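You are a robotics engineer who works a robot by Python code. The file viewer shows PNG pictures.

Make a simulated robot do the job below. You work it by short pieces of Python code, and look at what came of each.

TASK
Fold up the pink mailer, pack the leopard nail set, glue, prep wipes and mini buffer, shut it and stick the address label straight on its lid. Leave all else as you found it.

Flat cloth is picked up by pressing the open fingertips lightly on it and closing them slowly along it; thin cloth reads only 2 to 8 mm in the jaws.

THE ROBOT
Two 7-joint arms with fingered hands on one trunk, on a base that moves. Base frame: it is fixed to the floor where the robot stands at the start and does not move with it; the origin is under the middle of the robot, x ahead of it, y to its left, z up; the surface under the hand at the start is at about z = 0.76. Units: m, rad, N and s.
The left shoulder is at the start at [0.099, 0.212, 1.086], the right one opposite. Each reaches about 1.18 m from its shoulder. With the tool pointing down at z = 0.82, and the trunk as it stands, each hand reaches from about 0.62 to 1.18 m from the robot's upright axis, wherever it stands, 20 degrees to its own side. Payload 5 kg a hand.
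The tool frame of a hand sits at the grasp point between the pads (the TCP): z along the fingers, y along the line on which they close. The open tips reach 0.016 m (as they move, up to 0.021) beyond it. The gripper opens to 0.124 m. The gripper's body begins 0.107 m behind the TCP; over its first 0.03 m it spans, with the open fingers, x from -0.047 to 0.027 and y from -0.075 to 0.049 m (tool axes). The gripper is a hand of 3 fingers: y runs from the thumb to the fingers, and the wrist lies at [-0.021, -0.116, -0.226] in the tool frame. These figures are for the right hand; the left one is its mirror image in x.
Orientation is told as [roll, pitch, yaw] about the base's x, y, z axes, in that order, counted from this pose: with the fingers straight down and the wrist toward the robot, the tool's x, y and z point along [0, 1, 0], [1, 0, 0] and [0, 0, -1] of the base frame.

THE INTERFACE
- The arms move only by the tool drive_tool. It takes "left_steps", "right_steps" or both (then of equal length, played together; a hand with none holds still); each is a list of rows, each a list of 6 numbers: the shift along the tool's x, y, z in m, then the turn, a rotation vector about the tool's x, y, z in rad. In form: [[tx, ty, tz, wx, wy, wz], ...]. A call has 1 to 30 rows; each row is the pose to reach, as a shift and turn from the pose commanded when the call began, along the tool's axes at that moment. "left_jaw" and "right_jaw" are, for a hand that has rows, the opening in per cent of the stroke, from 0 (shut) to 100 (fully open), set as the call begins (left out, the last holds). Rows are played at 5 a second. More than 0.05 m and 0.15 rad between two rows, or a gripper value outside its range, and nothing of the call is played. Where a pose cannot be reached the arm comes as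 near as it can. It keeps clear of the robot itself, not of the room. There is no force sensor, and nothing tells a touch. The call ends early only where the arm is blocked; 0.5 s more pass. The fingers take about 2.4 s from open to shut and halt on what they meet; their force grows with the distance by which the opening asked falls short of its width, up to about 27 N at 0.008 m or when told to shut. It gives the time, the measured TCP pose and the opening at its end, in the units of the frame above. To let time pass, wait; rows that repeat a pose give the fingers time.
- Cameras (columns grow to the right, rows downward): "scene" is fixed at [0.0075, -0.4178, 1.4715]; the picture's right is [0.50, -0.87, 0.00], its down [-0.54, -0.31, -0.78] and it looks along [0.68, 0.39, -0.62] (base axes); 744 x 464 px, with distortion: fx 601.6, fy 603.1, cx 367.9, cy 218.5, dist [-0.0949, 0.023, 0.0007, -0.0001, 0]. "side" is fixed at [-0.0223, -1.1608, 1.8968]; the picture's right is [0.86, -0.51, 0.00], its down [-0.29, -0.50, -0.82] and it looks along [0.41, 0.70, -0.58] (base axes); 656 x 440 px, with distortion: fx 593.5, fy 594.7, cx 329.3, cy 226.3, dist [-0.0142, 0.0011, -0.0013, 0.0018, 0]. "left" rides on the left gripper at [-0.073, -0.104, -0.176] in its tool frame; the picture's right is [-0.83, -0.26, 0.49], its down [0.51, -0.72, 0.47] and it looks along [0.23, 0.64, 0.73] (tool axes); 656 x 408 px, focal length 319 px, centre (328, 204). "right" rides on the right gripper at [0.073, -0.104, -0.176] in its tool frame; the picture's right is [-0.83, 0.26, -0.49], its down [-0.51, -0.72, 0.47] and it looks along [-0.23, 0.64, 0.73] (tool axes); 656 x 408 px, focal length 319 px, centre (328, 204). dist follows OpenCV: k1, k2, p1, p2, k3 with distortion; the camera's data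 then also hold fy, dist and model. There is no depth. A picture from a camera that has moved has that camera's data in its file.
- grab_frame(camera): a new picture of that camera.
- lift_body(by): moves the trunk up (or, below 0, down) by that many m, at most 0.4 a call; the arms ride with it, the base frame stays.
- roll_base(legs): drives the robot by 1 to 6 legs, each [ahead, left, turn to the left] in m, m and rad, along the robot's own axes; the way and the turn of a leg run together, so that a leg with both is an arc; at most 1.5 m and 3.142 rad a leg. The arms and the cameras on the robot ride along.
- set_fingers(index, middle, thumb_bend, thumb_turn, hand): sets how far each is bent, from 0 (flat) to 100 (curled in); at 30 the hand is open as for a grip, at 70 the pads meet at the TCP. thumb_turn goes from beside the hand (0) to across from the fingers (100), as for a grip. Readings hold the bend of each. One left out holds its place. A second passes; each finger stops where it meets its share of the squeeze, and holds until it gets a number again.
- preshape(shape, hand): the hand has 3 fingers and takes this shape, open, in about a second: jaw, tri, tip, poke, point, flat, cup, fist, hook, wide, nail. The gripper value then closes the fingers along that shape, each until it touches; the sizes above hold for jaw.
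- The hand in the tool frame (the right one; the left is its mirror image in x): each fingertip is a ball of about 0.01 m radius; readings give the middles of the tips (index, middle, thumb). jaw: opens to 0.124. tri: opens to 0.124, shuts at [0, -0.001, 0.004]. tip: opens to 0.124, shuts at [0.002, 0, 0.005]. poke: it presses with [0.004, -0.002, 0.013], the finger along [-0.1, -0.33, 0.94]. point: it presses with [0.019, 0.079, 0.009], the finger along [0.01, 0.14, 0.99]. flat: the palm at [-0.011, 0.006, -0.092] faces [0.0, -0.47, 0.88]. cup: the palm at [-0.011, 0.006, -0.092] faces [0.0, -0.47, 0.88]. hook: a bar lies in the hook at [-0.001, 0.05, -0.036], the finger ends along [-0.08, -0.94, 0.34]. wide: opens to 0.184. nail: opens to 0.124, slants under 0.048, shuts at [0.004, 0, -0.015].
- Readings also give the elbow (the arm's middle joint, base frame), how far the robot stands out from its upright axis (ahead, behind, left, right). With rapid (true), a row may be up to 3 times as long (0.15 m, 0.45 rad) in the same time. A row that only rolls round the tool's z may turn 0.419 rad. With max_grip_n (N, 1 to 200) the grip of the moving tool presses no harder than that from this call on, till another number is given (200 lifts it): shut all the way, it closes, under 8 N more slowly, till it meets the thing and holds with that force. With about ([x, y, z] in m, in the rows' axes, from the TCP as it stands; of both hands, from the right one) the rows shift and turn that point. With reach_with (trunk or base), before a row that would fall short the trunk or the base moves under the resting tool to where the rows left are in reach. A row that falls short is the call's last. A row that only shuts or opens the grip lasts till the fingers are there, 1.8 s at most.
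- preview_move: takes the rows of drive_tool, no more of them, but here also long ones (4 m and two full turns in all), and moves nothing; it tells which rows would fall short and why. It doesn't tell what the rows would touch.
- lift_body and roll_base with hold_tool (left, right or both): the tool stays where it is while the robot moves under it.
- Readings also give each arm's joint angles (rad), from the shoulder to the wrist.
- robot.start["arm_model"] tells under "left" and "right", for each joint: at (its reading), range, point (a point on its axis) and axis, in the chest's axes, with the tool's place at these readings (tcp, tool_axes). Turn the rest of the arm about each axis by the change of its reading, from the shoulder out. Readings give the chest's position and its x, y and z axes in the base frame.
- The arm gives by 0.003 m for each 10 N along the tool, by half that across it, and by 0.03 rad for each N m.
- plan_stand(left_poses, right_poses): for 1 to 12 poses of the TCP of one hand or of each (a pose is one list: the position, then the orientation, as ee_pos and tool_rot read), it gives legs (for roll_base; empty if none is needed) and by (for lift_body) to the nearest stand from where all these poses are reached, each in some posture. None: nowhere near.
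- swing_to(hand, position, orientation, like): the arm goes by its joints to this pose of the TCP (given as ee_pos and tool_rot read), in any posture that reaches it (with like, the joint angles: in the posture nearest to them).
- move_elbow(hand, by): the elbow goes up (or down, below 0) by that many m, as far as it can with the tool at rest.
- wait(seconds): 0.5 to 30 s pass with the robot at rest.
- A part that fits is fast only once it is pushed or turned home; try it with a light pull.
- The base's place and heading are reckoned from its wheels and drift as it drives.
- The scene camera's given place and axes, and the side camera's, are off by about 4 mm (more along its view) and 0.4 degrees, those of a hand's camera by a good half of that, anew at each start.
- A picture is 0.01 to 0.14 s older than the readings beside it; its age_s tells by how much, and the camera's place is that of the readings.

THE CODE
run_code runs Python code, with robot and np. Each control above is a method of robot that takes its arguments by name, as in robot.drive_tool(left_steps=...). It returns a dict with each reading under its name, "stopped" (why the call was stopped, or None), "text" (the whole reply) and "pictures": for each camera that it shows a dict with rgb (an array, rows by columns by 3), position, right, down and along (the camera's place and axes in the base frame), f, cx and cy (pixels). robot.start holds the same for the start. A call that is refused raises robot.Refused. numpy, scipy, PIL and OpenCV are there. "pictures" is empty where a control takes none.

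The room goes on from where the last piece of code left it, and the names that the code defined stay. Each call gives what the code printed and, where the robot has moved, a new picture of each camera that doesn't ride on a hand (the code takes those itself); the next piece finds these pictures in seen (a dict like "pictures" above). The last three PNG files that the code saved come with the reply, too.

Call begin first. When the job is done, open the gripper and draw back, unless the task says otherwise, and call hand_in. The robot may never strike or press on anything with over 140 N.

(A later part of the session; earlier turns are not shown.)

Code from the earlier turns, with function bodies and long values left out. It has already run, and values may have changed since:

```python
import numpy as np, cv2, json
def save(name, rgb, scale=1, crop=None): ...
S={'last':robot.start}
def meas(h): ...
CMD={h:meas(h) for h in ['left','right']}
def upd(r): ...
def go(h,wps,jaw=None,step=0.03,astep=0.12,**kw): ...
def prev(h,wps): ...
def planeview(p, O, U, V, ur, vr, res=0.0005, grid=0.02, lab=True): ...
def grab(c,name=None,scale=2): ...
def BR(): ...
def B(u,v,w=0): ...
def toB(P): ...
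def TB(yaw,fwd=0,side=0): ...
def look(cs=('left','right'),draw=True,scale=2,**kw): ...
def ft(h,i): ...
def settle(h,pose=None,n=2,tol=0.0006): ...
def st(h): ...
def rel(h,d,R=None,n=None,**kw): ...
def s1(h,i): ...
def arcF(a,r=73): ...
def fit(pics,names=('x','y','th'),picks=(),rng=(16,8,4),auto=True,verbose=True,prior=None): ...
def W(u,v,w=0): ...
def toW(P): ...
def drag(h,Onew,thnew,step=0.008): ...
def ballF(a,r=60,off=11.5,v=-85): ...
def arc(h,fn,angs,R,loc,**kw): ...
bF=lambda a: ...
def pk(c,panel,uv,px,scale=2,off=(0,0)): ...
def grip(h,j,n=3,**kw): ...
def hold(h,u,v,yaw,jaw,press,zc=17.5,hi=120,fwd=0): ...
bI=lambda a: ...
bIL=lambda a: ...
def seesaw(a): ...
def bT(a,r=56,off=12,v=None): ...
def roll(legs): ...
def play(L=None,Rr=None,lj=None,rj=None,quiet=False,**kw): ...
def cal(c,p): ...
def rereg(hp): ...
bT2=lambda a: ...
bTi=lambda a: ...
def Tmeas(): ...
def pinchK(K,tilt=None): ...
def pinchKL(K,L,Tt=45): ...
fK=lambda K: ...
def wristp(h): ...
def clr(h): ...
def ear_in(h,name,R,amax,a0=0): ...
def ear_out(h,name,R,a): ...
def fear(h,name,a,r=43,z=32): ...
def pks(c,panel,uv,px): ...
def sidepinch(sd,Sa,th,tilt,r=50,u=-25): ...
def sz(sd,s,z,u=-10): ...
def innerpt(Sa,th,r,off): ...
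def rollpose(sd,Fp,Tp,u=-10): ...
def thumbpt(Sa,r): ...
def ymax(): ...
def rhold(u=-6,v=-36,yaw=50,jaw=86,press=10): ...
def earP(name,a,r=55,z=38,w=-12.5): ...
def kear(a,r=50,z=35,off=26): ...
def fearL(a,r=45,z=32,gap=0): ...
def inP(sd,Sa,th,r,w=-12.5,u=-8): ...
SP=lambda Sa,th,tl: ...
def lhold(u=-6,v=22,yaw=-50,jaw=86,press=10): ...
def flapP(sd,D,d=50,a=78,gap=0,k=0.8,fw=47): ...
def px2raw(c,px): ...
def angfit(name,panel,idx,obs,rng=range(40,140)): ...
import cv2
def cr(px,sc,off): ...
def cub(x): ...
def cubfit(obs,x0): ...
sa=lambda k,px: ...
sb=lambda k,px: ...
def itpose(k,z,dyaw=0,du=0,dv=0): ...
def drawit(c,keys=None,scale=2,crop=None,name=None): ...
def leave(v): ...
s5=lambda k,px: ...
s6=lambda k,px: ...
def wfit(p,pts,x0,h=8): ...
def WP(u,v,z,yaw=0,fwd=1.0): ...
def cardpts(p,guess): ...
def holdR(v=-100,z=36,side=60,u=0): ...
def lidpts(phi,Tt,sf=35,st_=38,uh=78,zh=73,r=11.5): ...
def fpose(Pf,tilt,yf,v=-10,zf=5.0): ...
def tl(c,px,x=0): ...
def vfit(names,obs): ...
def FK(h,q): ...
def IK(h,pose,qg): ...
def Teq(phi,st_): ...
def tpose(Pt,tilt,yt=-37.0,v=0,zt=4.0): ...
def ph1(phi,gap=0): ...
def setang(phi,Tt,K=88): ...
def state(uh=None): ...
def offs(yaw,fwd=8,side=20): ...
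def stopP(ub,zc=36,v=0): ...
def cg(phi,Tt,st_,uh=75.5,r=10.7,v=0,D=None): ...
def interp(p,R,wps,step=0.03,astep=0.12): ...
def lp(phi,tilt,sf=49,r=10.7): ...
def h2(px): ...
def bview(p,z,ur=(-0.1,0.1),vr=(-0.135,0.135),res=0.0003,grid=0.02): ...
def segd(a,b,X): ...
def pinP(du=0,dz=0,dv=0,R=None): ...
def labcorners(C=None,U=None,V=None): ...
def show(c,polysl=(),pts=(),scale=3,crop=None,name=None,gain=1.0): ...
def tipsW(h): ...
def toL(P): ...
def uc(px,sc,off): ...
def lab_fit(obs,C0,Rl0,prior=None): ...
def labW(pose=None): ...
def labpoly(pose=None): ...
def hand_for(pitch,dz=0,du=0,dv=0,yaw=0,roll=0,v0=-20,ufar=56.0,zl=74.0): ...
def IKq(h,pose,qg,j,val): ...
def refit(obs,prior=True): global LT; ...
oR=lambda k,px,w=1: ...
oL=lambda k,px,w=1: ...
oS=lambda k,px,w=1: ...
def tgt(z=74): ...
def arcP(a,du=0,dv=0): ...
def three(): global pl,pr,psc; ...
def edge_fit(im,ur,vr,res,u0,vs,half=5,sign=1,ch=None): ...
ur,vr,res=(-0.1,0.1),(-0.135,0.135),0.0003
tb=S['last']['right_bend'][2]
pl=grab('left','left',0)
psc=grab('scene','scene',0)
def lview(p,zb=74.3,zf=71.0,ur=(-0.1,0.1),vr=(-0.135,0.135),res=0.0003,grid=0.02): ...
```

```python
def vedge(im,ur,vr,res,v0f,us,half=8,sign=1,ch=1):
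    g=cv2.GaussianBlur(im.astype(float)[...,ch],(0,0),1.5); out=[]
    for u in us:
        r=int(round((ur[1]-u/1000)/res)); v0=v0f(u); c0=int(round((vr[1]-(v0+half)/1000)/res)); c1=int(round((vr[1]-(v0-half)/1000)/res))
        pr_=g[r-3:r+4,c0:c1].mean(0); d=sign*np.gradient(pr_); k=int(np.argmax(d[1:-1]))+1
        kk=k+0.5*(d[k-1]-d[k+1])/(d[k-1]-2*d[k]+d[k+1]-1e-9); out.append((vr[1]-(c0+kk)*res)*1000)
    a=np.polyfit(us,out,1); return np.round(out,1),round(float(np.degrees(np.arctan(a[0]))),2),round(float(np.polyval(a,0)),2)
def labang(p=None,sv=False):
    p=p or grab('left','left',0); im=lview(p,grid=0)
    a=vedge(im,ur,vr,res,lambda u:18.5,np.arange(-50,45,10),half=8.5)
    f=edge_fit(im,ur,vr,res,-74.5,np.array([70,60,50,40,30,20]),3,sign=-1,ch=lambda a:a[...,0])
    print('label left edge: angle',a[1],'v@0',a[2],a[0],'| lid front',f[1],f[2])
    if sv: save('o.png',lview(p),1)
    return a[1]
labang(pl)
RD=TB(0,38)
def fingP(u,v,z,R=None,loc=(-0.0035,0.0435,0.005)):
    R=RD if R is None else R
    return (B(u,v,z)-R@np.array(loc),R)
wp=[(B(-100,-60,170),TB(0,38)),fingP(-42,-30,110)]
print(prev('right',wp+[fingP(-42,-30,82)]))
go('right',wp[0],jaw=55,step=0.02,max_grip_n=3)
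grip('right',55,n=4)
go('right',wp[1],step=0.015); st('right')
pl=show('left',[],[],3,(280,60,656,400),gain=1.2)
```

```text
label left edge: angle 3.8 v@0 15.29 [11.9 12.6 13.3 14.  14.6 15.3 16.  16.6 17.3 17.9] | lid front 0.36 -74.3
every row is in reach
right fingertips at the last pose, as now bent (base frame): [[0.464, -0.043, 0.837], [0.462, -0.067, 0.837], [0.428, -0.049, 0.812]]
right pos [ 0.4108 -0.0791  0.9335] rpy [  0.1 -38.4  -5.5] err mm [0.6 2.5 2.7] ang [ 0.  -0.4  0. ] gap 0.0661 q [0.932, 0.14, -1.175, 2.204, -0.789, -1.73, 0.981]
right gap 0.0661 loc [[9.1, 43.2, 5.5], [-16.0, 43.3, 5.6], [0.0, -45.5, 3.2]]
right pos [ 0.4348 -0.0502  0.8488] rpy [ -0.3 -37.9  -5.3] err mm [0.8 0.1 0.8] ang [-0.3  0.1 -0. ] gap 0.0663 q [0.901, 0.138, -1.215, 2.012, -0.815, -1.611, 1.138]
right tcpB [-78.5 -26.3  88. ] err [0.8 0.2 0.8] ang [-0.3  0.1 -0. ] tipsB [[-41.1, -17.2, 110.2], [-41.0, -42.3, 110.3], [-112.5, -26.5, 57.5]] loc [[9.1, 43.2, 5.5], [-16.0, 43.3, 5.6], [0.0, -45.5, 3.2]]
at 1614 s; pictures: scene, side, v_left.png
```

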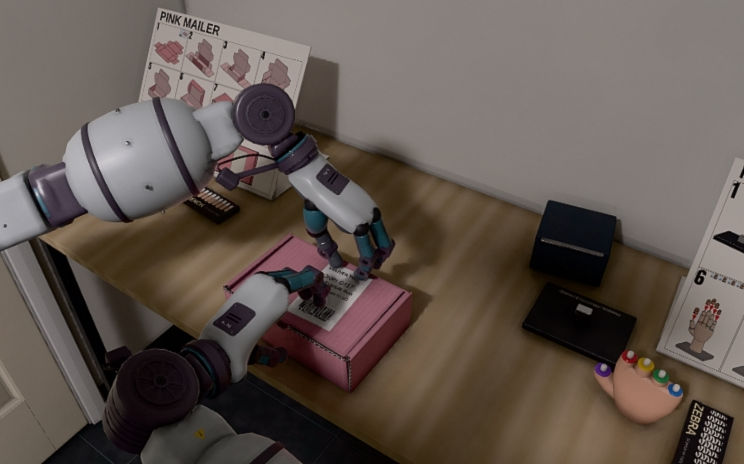

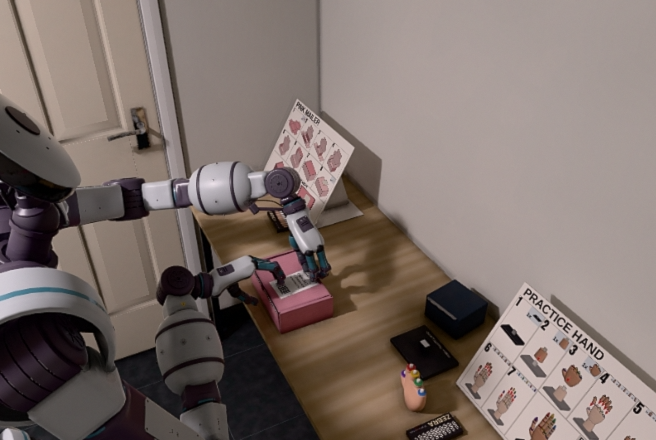

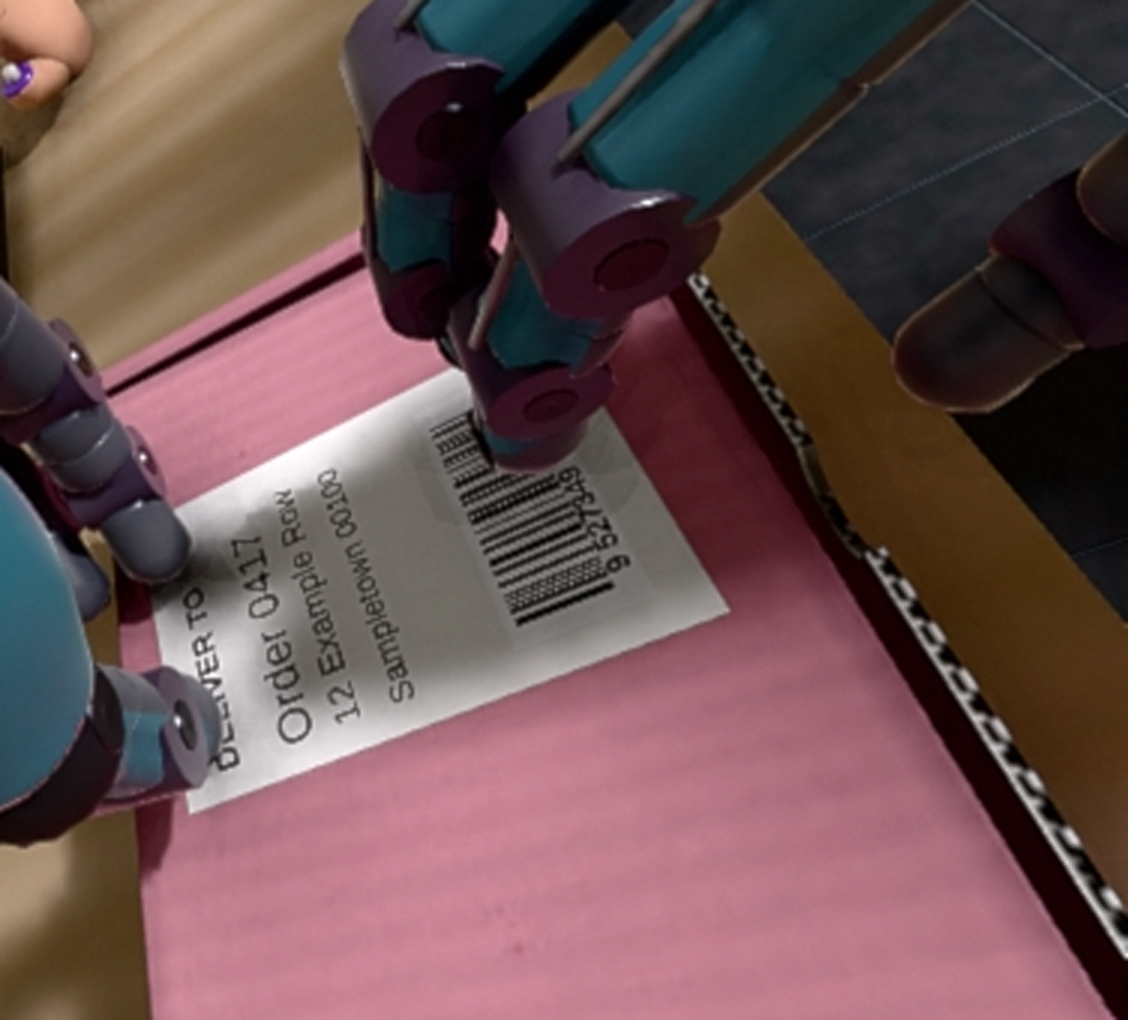

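```python
def ez(h): return float((meas(h)[0]-CMD[h][0])[2]*1000)
def tipz(): return np.round([toB(t) for t in tipsW('right')[:2]],1).tolist()
go('right',fingP(-42,-33,87),step=0.008,quiet=True); settle('right',fingP(-42,-33,87)); print(ez('right'),tipz())
a0=labang()
for z in (85,84,83,82,81):
    go('right',fingP(-42,-33,z),step=0.003,quiet=True)
    go('right',fingP(-42,-29,z),step=0.002,quiet=True)
    print(z,'ez %.1f'%ez('right'),tipz()); a=labang()
    if abs(a-a0)>0.4 or ez('right')>2.5: break
    go('right',[fingP(-42,-29,z+2.5),fingP(-42,-33,z+2.5)],step=0.005,quiet=True)
pl=show('left',[],[],3,(280,60,656,400),gain=1.2)
pr=show('right',[],[],4,(200,160,420,340),gain=1.3)
```

```text
0.34122040863260317 [[-41.4, -19.3, 86.7], [-41.3, -44.4, 86.9]]
label left edge: angle 3.79 v@0 15.23 [11.9 12.6 13.2 13.9 14.6 15.2 15.9 16.6 17.2 17.8] | lid front 0.4 -74.2
85 ez -0.2 [[-41.6, -15.5, 84.2], [-41.5, -40.6, 84.4]]
label left edge: angle 3.83 v@0 15.19 [11.9 12.5 13.2 13.8 14.5 15.2 15.9 16.5 17.2 17.9] | lid front 0.39 -74.3
84 ez -0.8 [[-39.7, -15.4, 82.6], [-39.6, -40.5, 82.8]]
label left edge: angle 3.76 v@0 16.26 [13.  13.6 14.3 15.  15.6 16.2 16.9 17.6 18.2 18.9] | lid front 0.33 -75.1
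83 ez -1.2 [[-42.5, -14.2, 81.2], [-41.6, -39.4, 82.0]]
label left edge: angle 3.72 v@0 16.32 [13.1 13.7 14.4 15.  15.7 16.3 17.  17.6 18.3 19. ] | lid front 0.34 -75.1
82 ez -0.8 [[-42.2, -16.1, 80.7], [-41.2, -41.3, 81.4]]
label left edge: angle 3.72 v@0 16.25 [13.  13.7 14.3 14.9 15.6 16.3 16.9 17.5 18.2 18.9] | lid front 0.37 -75.0
81 ez 0.3 [[-42.5, -16.6, 80.8], [-41.3, -41.5, 82.4]]
label left edge: angle 3.7 v@0 16.23 [13.  13.7 14.3 14.9 15.5 16.2 16.9 17.6 18.2 18.8] | lid front 0.34 -75.1
at 1628 s; pictures: scene, side, v_left.png, v_right.png
```

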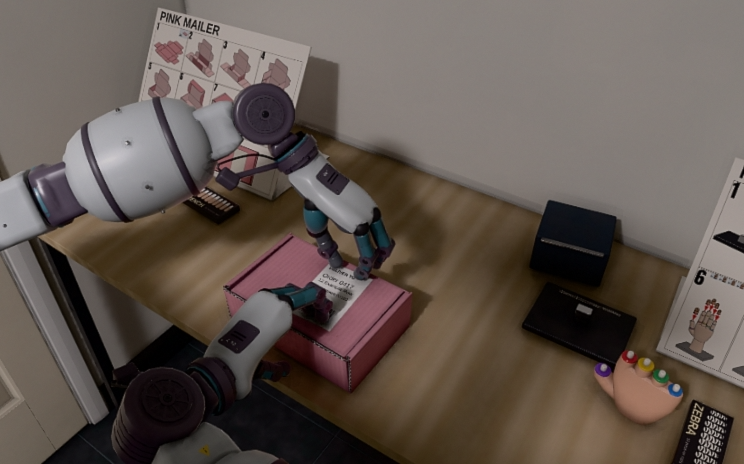

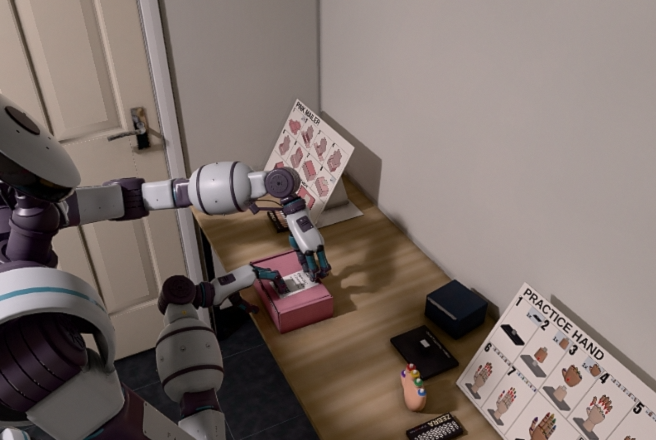

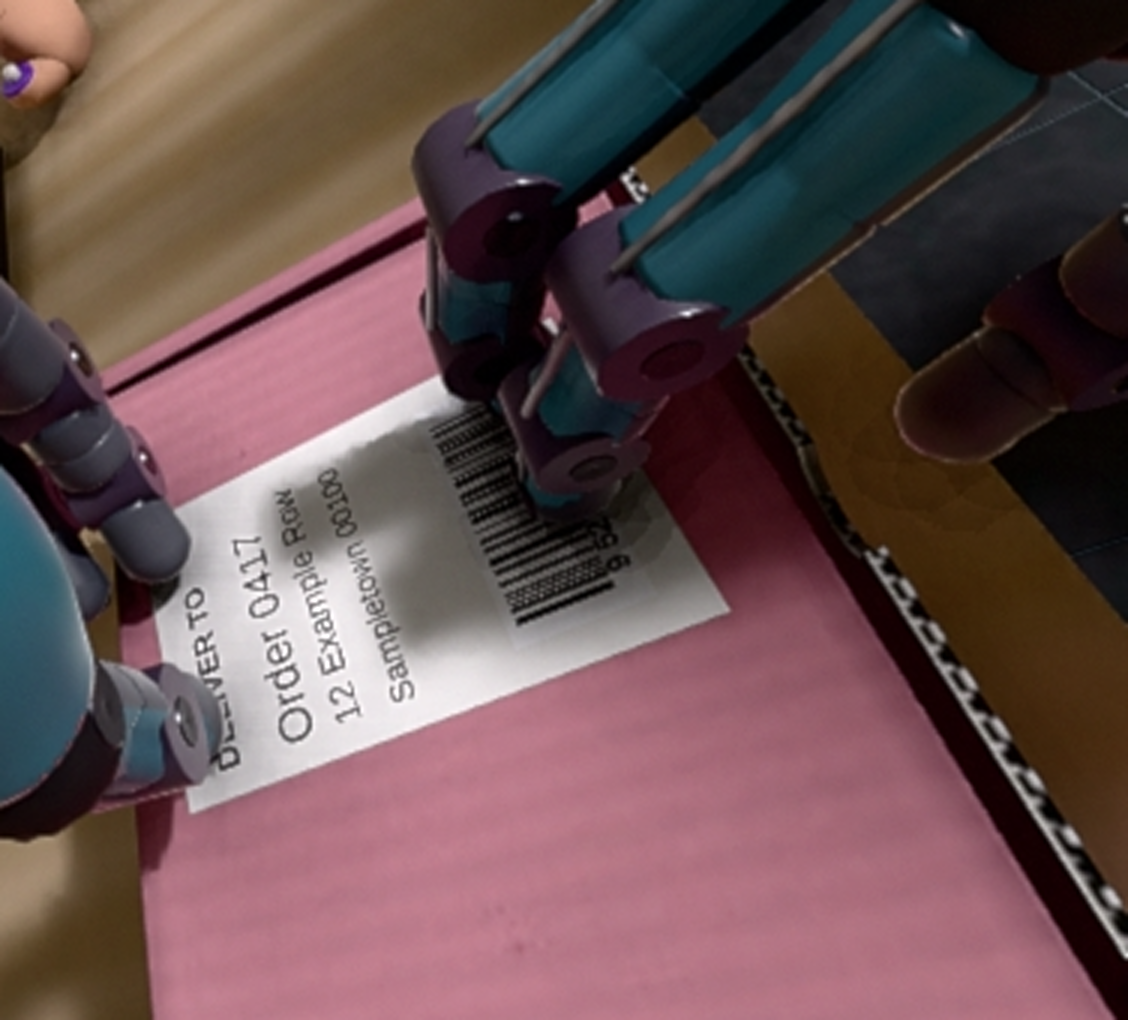

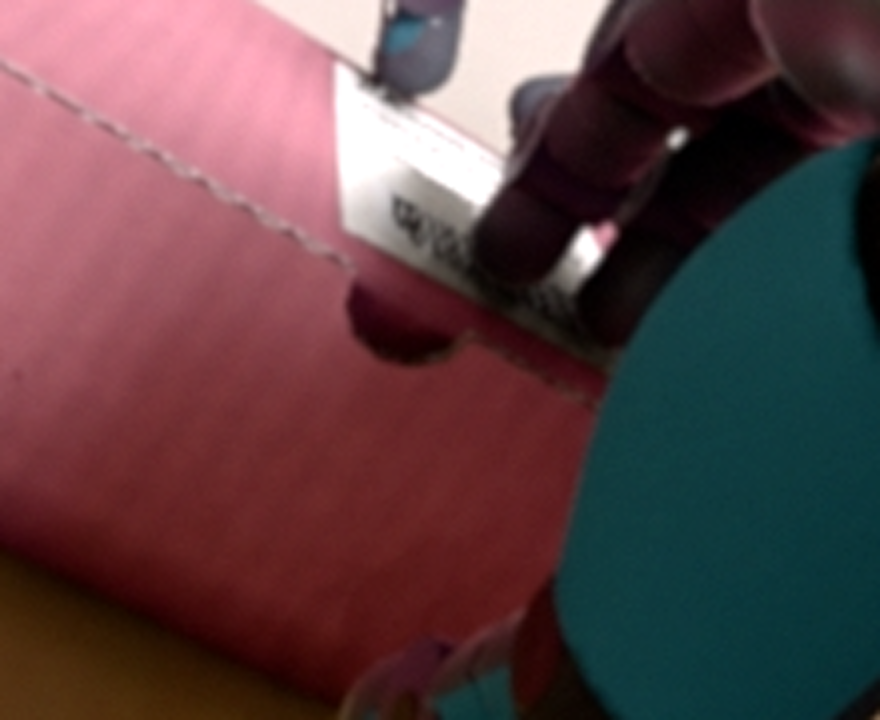

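```python
for z in (80,79):
    go('right',[fingP(-42,-29,z+4),fingP(-42,-33,z+4)],step=0.005,quiet=True)
    go('right',fingP(-42,-33,z),step=0.003,quiet=True); print('down',z,'ez %.1f'%ez('right'),tipz())
    go('right',fingP(-42,-28,z),step=0.002,quiet=True)
    print(z,'ez %.1f'%ez('right'),tipz()); a=labang()
    if abs(a-a0)>0.4 or ez('right')>2.5: break
st('left')
pl=show('left',[],[],3,(280,60,656,400),gain=1.2)
pr=show('right',[],[],4,(200,160,420,340),gain=1.3)
```

```text
down 80 ez 0.7 [[-42.8, -21.1, 80.9], [-42.0, -45.6, 82.0]]
80 ez 0.8 [[-41.9, -17.4, 81.4], [-41.5, -40.6, 81.3]]
label left edge: angle 3.54 v@0 14.55 [11.5 12.1 12.7 13.3 13.9 14.5 15.1 15.8 16.4 17. ] | lid front 0.34 -74.9
down 79 ez 2.4 [[-42.9, -21.3, 82.4], [-43.5, -46.1, 81.7]]
79 ez 1.8 [[-42.0, -16.3, 81.9], [-41.0, -40.8, 82.1]]
label left edge: angle 3.56 v@0 14.6 [11.5 12.1 12.7 13.3 14.  14.6 15.2 15.9 16.5 17.1] | lid front 0.29 -74.9
left tcpB [ 55.7 -17.7  93.4] err [-0.3  2.3  3.4] ang [ 0.3 -0.   0.2] tipsB [[51.9, -39.8, 88.2], [74.7, -35.5, 91.5], [51.9, 5.2, 88.9]] loc [[-8.1, 20.8, 5.5], [15.3, 20.7, 4.3], [0.1, -23.4, 3.4]]
at 1633 s; pictures: scene, side, v_left.png, v_right.png
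```

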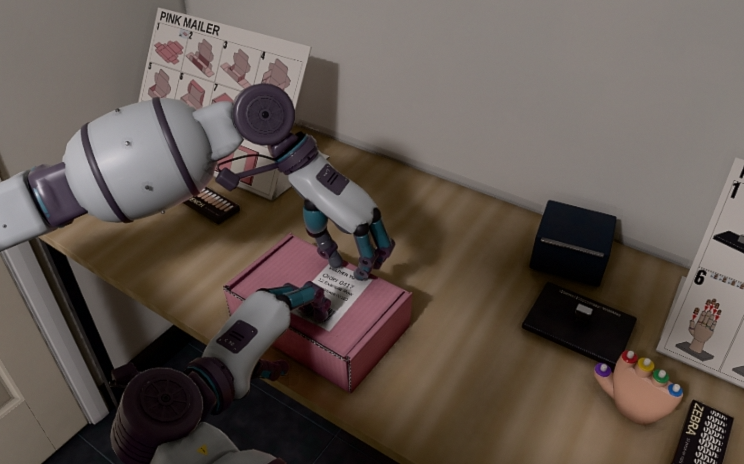

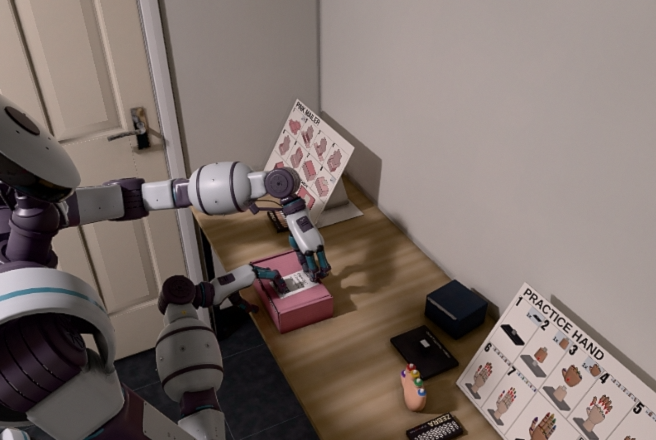

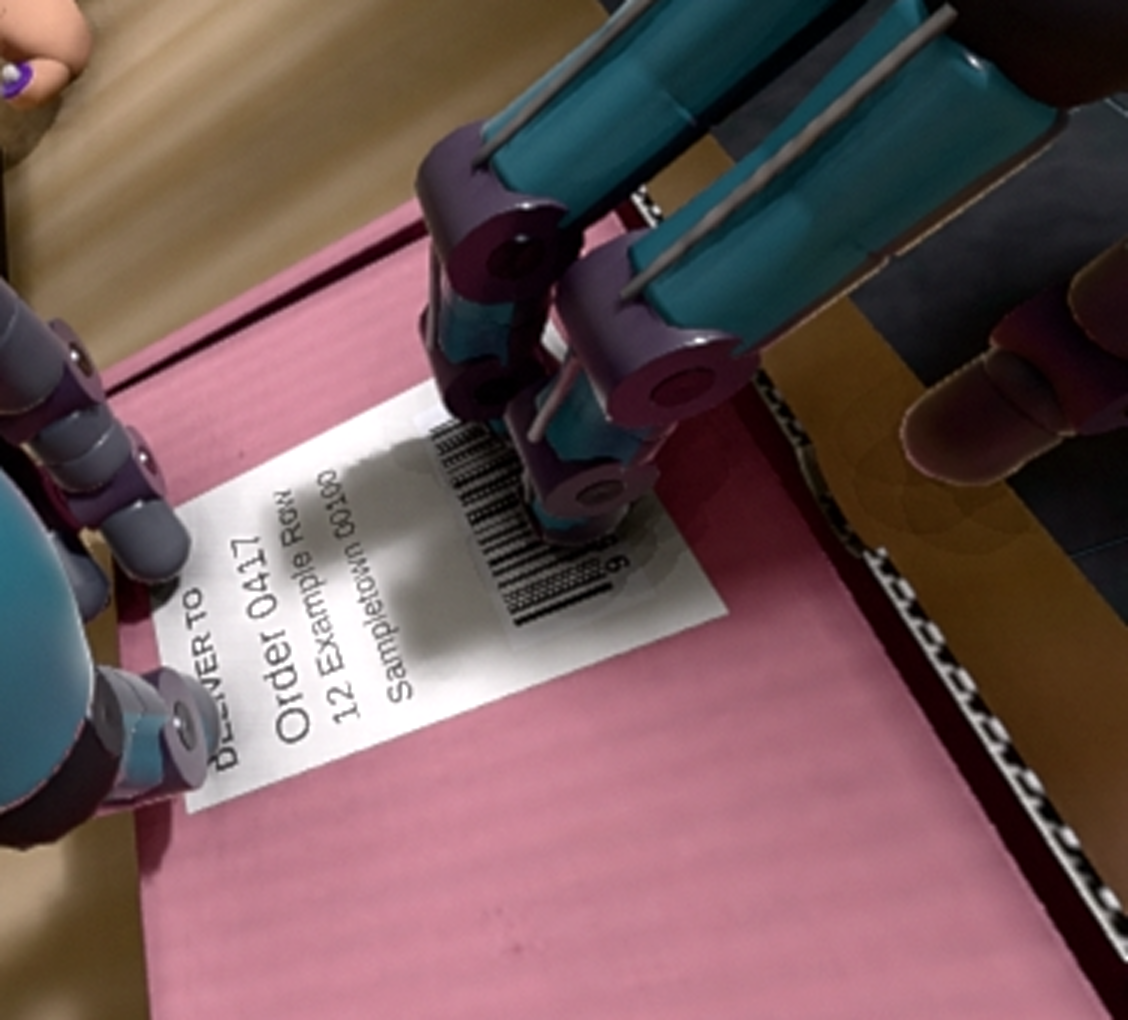

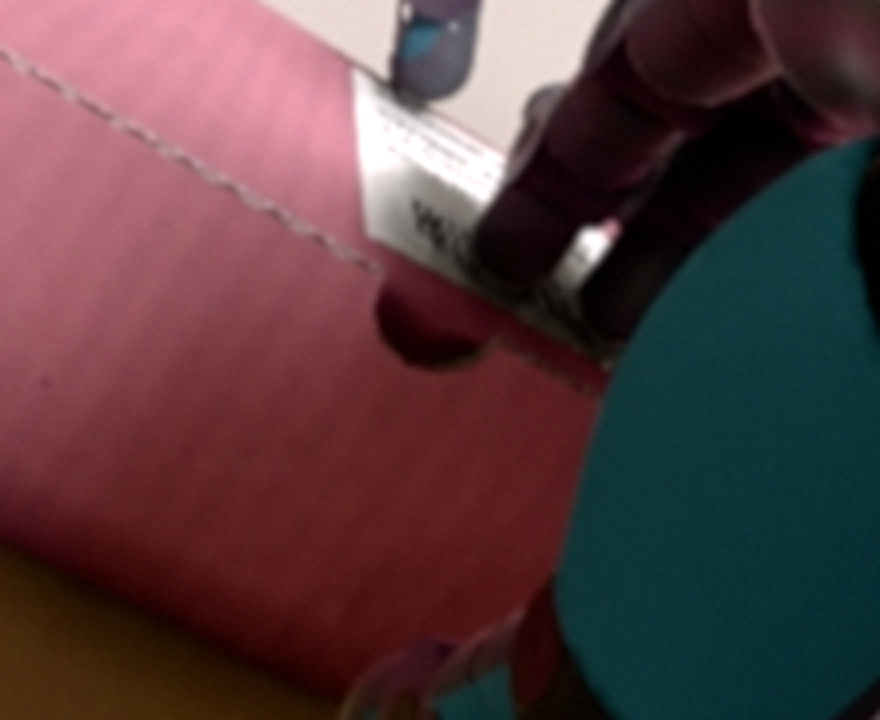

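```python
rel('right',(0,0,12),step=0.004)
go('right',[fingP(-50,-35,140),(B(-150,-35,150),TB(0,10))],step=0.02,astep=0.08)
upd(robot.preshape(shape='flat',hand='right')); upd(robot.wait(seconds=2.0))
st('right'); print(S['last']['right_bend'],S['last']['right_shape'])
look(('scene','side'),draw=False); labang()
```

```text
right pos [ 0.3621 -0.0527  0.9113] rpy [-0.2 -9.9 -5.2] err mm [-0.7 -0.7  0.5] ang [-0.2  0.2  0.3] gap 0.0692 q [0.873, -0.072, -0.979, 2.185, -0.478, -2.012, 0.799]
right tcpB [-150.4  -35.8  150.5] err [-0.4 -0.8  0.5] ang [-0.3  0.1  0.2] tipsB [[-38.6, -19.0, 201.2], [-26.3, -49.9, 195.7], [-92.6, 16.1, 218.9]] loc [[16.1, 118.9, -30.8], [-14.9, 129.9, -23.1], [51.3, 68.9, -57.7]]
[0.0, 0.0, 71.0, 0.0] flat
label left edge: angle 3.74 v@0 14.7 [11.4 12.1 12.7 13.3 14.1 14.7 15.3 16.1 16.7 17.3] | lid front 0.38 -74.8
at 1640 s; pictures: scene, side, v_scene.png, v_side.png
```

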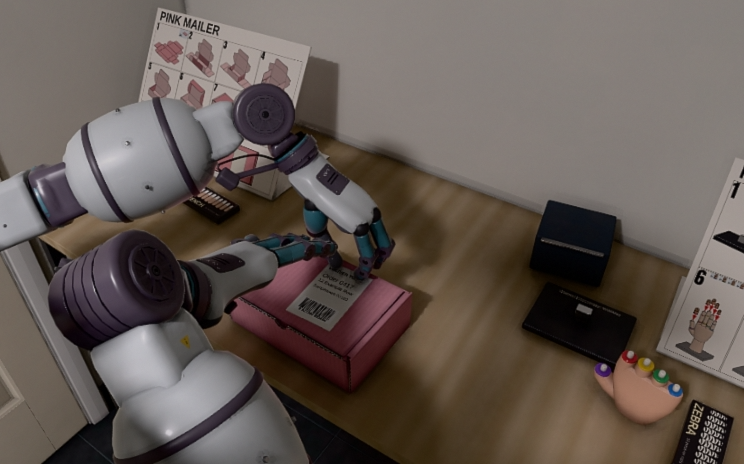

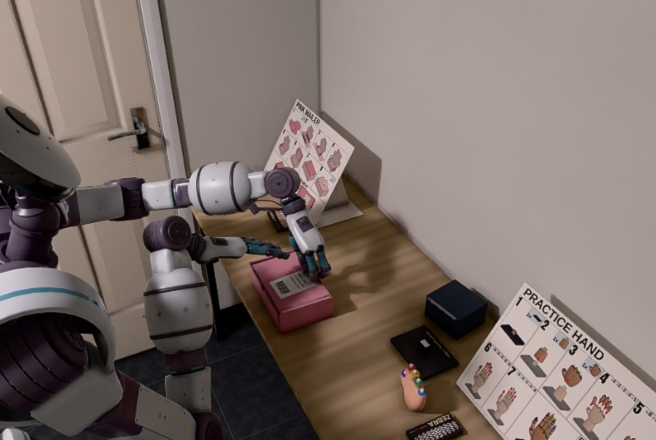

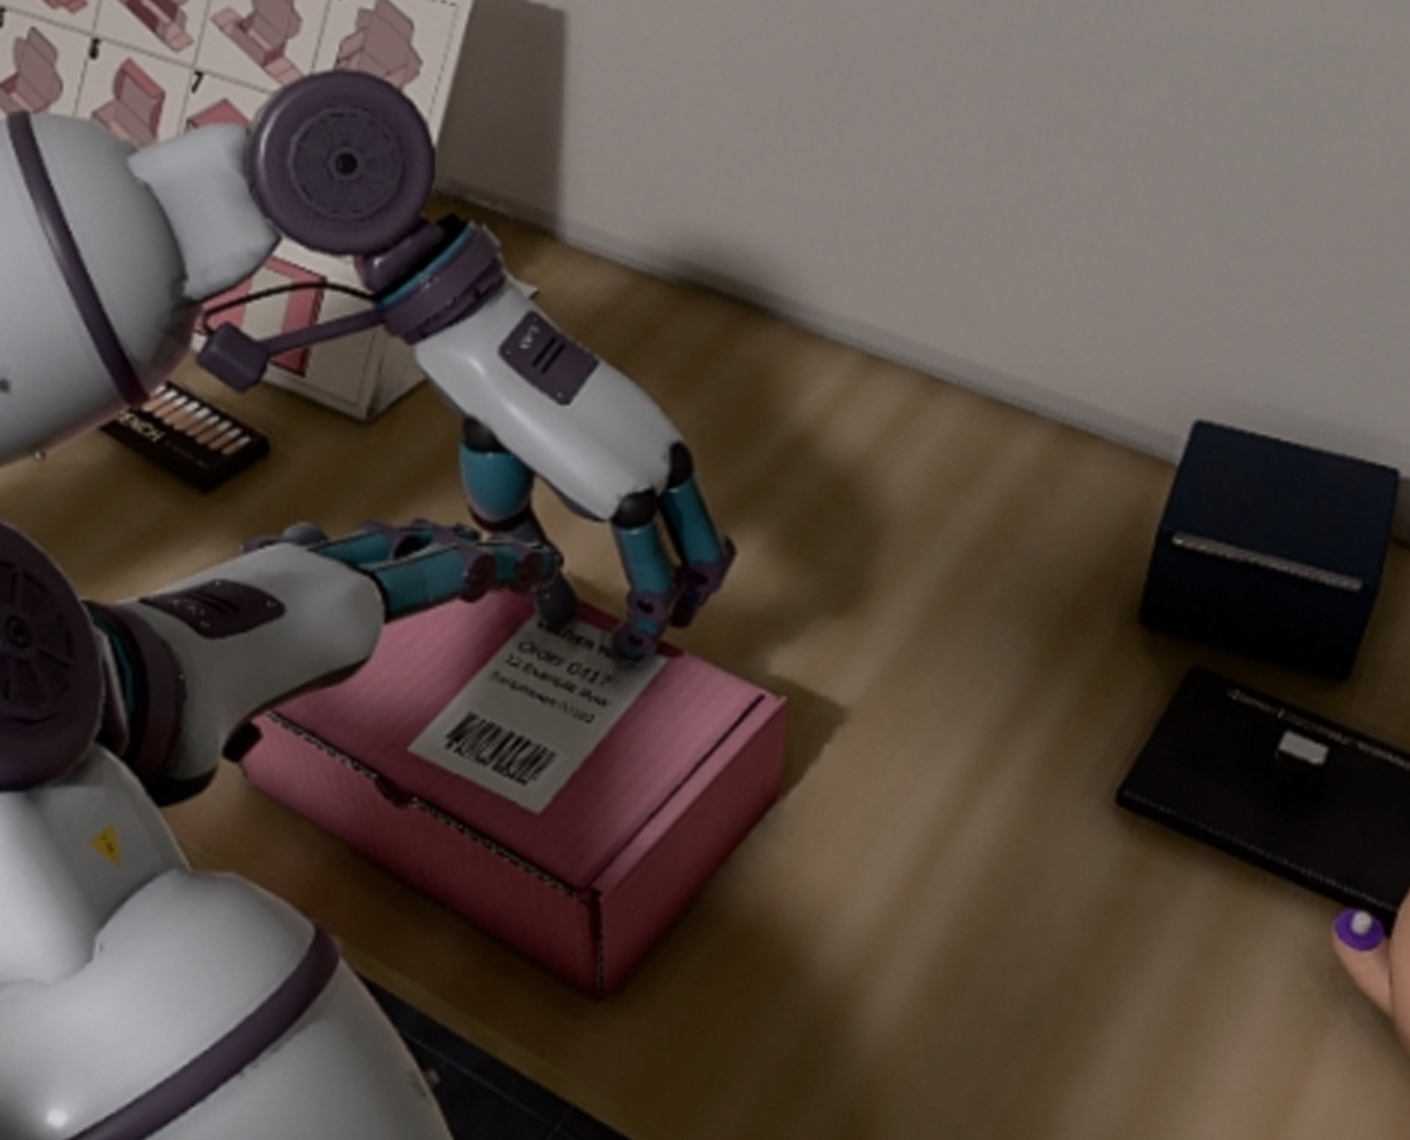

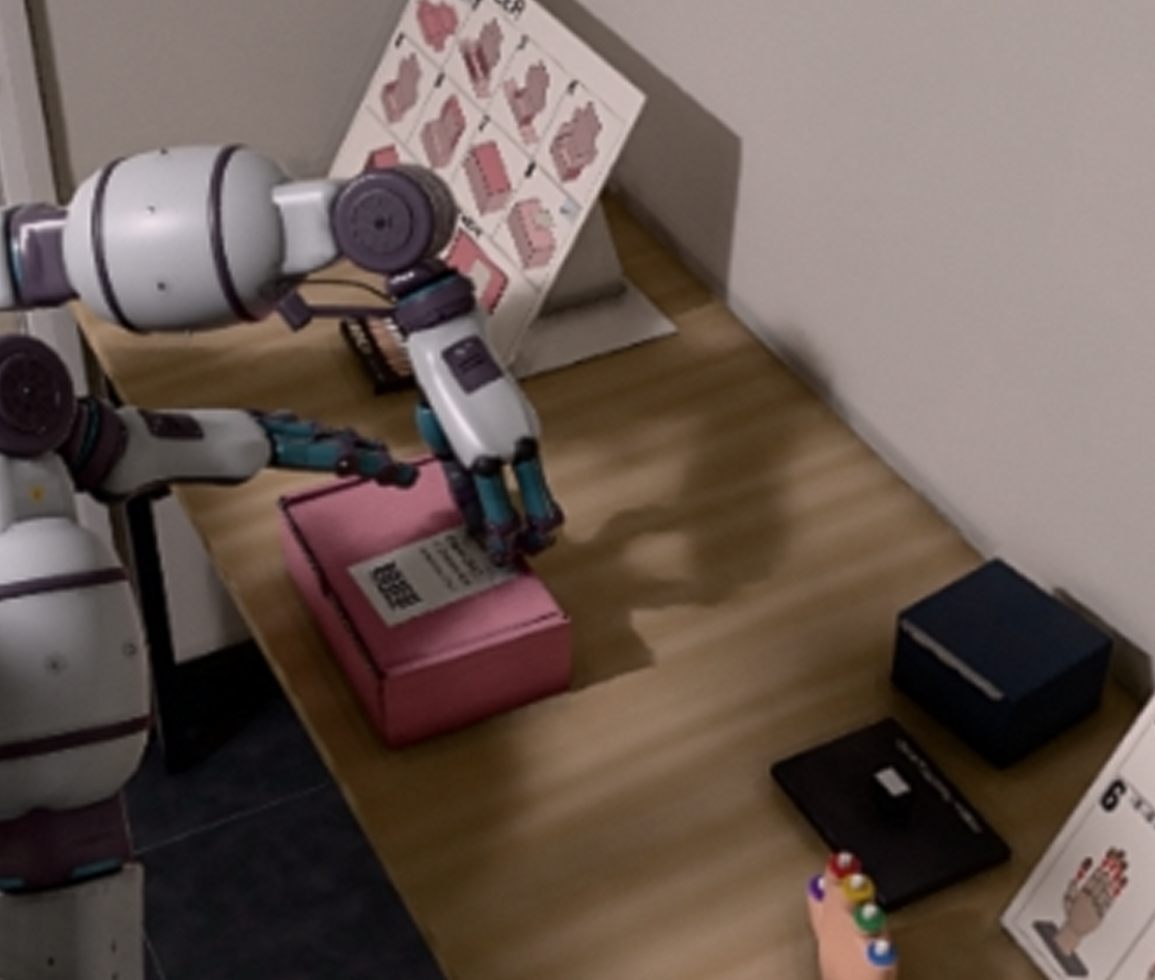

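```python
upd(robot.set_fingers(middle=12,hand='right')); upd(robot.wait(seconds=1.0))
locM=np.array(S['last']['right_fingertips'][1]); print(locM,S['last']['right_bend'])
RF=TB(25,18)
def midP(u,v,z): return (B(u,v,z)-RF@locM,RF)
wp=[midP(-40,-35,160),midP(-40,-35,100)]
print(prev('right',wp+[midP(-40,-35,78),midP(-40,-25,78)]))
go('right',wp,step=0.02,astep=0.08); settle('right',wp[-1]); st('right'); print(S['last']['right_elbow'])
look(('scene','side'),draw=False)
```

```text
[-0.0158  0.1269 -0.0189] [0.0, 1.0, 71.0, 0.0]
every row is in reach
right fingertips at the last pose, as now bent (base frame): [[0.452, -0.026, 0.846], [0.472, -0.051, 0.838], [0.387, -0.012, 0.857]]
right pos [ 0.3578 -0.0834  0.8026] rpy [ -0.1 -18.   19.6] err mm [-1.   2.5 -1. ] ang [-0.1 -0.1  0.1] gap 0.052 q [0.749, 0.302, -1.016, 2.25, -0.257, -1.412, 0.756]
right tcpB [-151.   -71.1   42.5] err [-0.2 -1.9 -0.3] ang [-0.1 -0.1  0.1] tipsB [[-64.1, -12.6, 108.6], [-40.3, -36.7, 99.8], [-129.6, -4.3, 118.6]] loc [[16.1, 118.9, -30.8], [-15.8, 126.9, -18.9], [51.3, 68.9, -57.7]]
[0.0528, -0.5407, 0.7918]
at 1646 s; pictures: scene, side, v_scene.png, v_side.png
```

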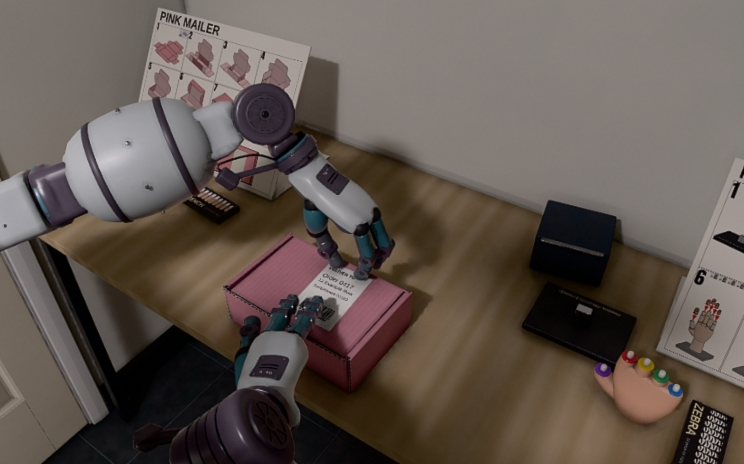

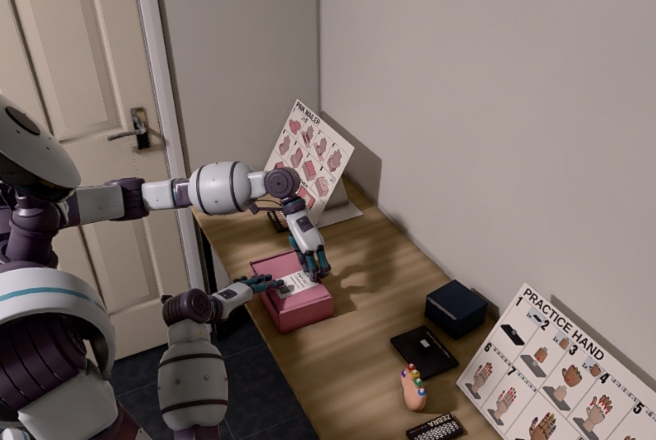

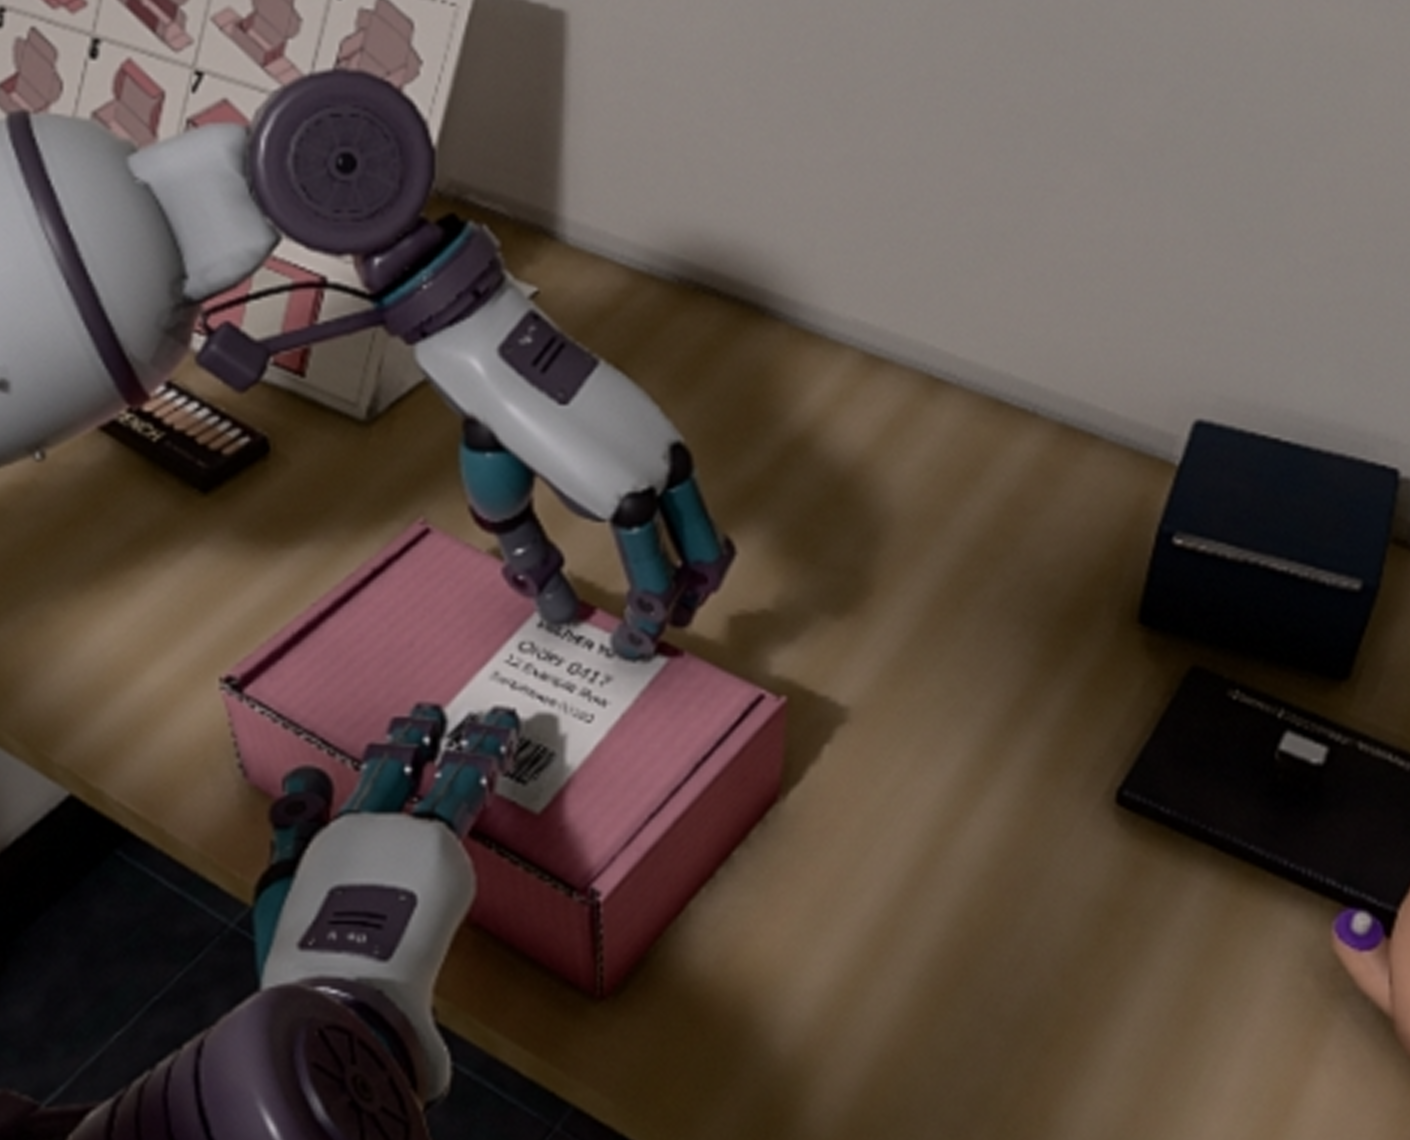

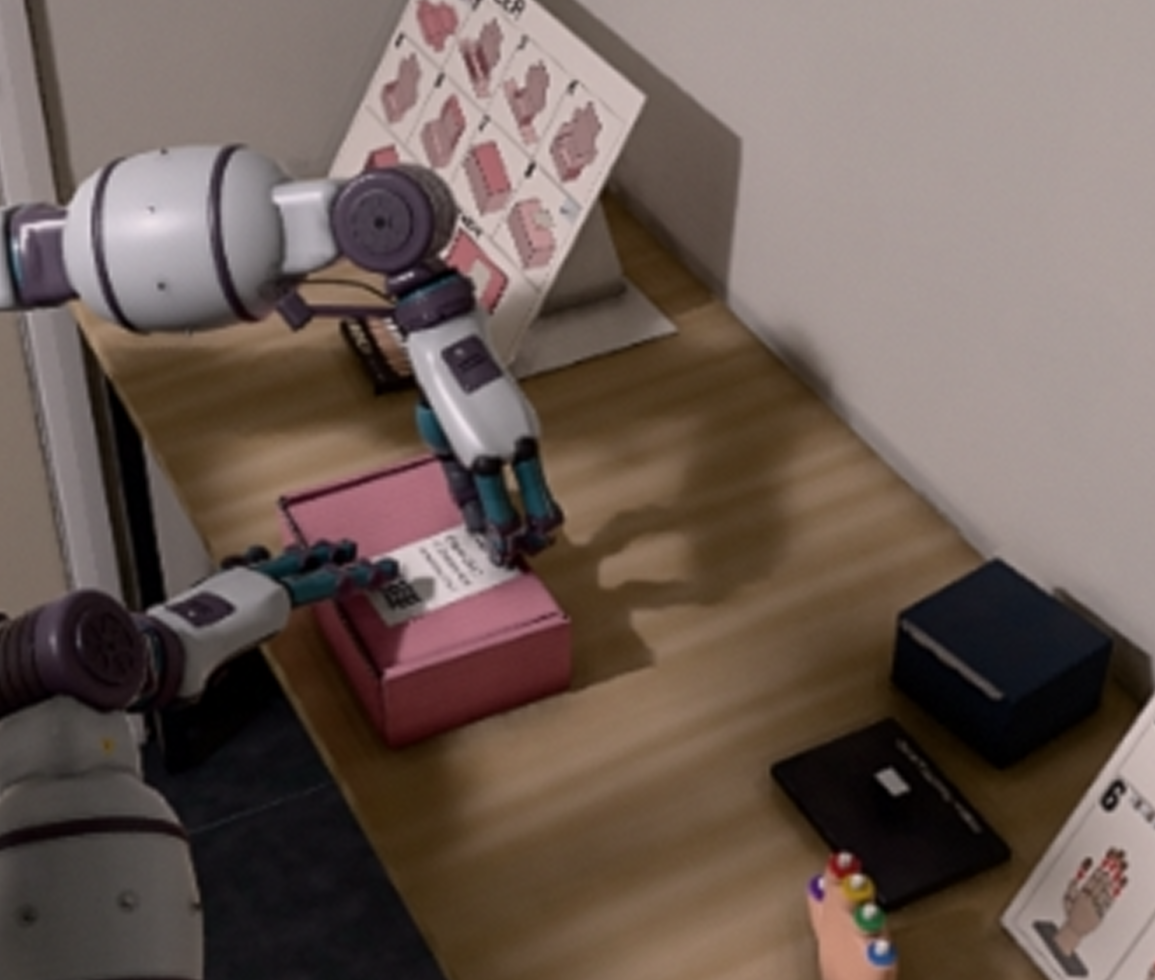

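```python
def tipm(): return np.round(toB(tipsW('right')[1]),1).tolist()
for z in (85,81,78):
    go('right',midP(-40,-35,z),step=0.004,quiet=True); print(z,'ez %.1f'%ez('right'),tipm(),S['last']['right_bend'])
labang()
go('right',midP(-40,-28,78),step=0.002,quiet=True); print('ez %.1f'%ez('right'),tipm(),S['last']['right_bend']); st('right')
labang()
pl=show('left',[],[],3,(280,60,656,400),gain=1.2)
pr=show('right',[],[],4,(240,100,460,280),gain=1.3)
```

```text
85 ez 0.1 [-39.7, -36.1, 84.8] [0.0, 2.0, 71.0, 0.0]
81 ez 1.3 [-40.1, -35.1, 82.2] [0.0, 1.0, 71.0, 0.0]
78 ez 2.0 [-39.9, -36.1, 81.6] [0.0, 1.0, 71.0, 0.0]
label left edge: angle 3.68 v@0 14.61 [11.4 12.1 12.7 13.3 14.  14.6 15.3 15.9 16.5 17.2] | lid front 0.39 -74.8
ez 1.6 [-38.5, -29.6, 79.7] [0.0, 1.0, 71.0, 0.0]
right tcpB [-150.   -61.7   22.4] err [0.8 0.6 1.6] ang [ 0.2 -0.6 -0.4] tipsB [[-63.2, -4.1, 89.5], [-38.5, -29.6, 79.7], [-128.8, 4.6, 99.0]] loc [[16.1, 118.9, -30.8], [-17.3, 127.0, -17.7], [51.3, 68.9, -57.7]]
label left edge: angle 3.59 v@0 14.66 [11.5 12.2 12.8 13.4 14.  14.7 15.3 15.9 16.6 17.1] | lid front 0.33 -74.9
at 1649 s; pictures: scene, side, v_left.png, v_right.png
```

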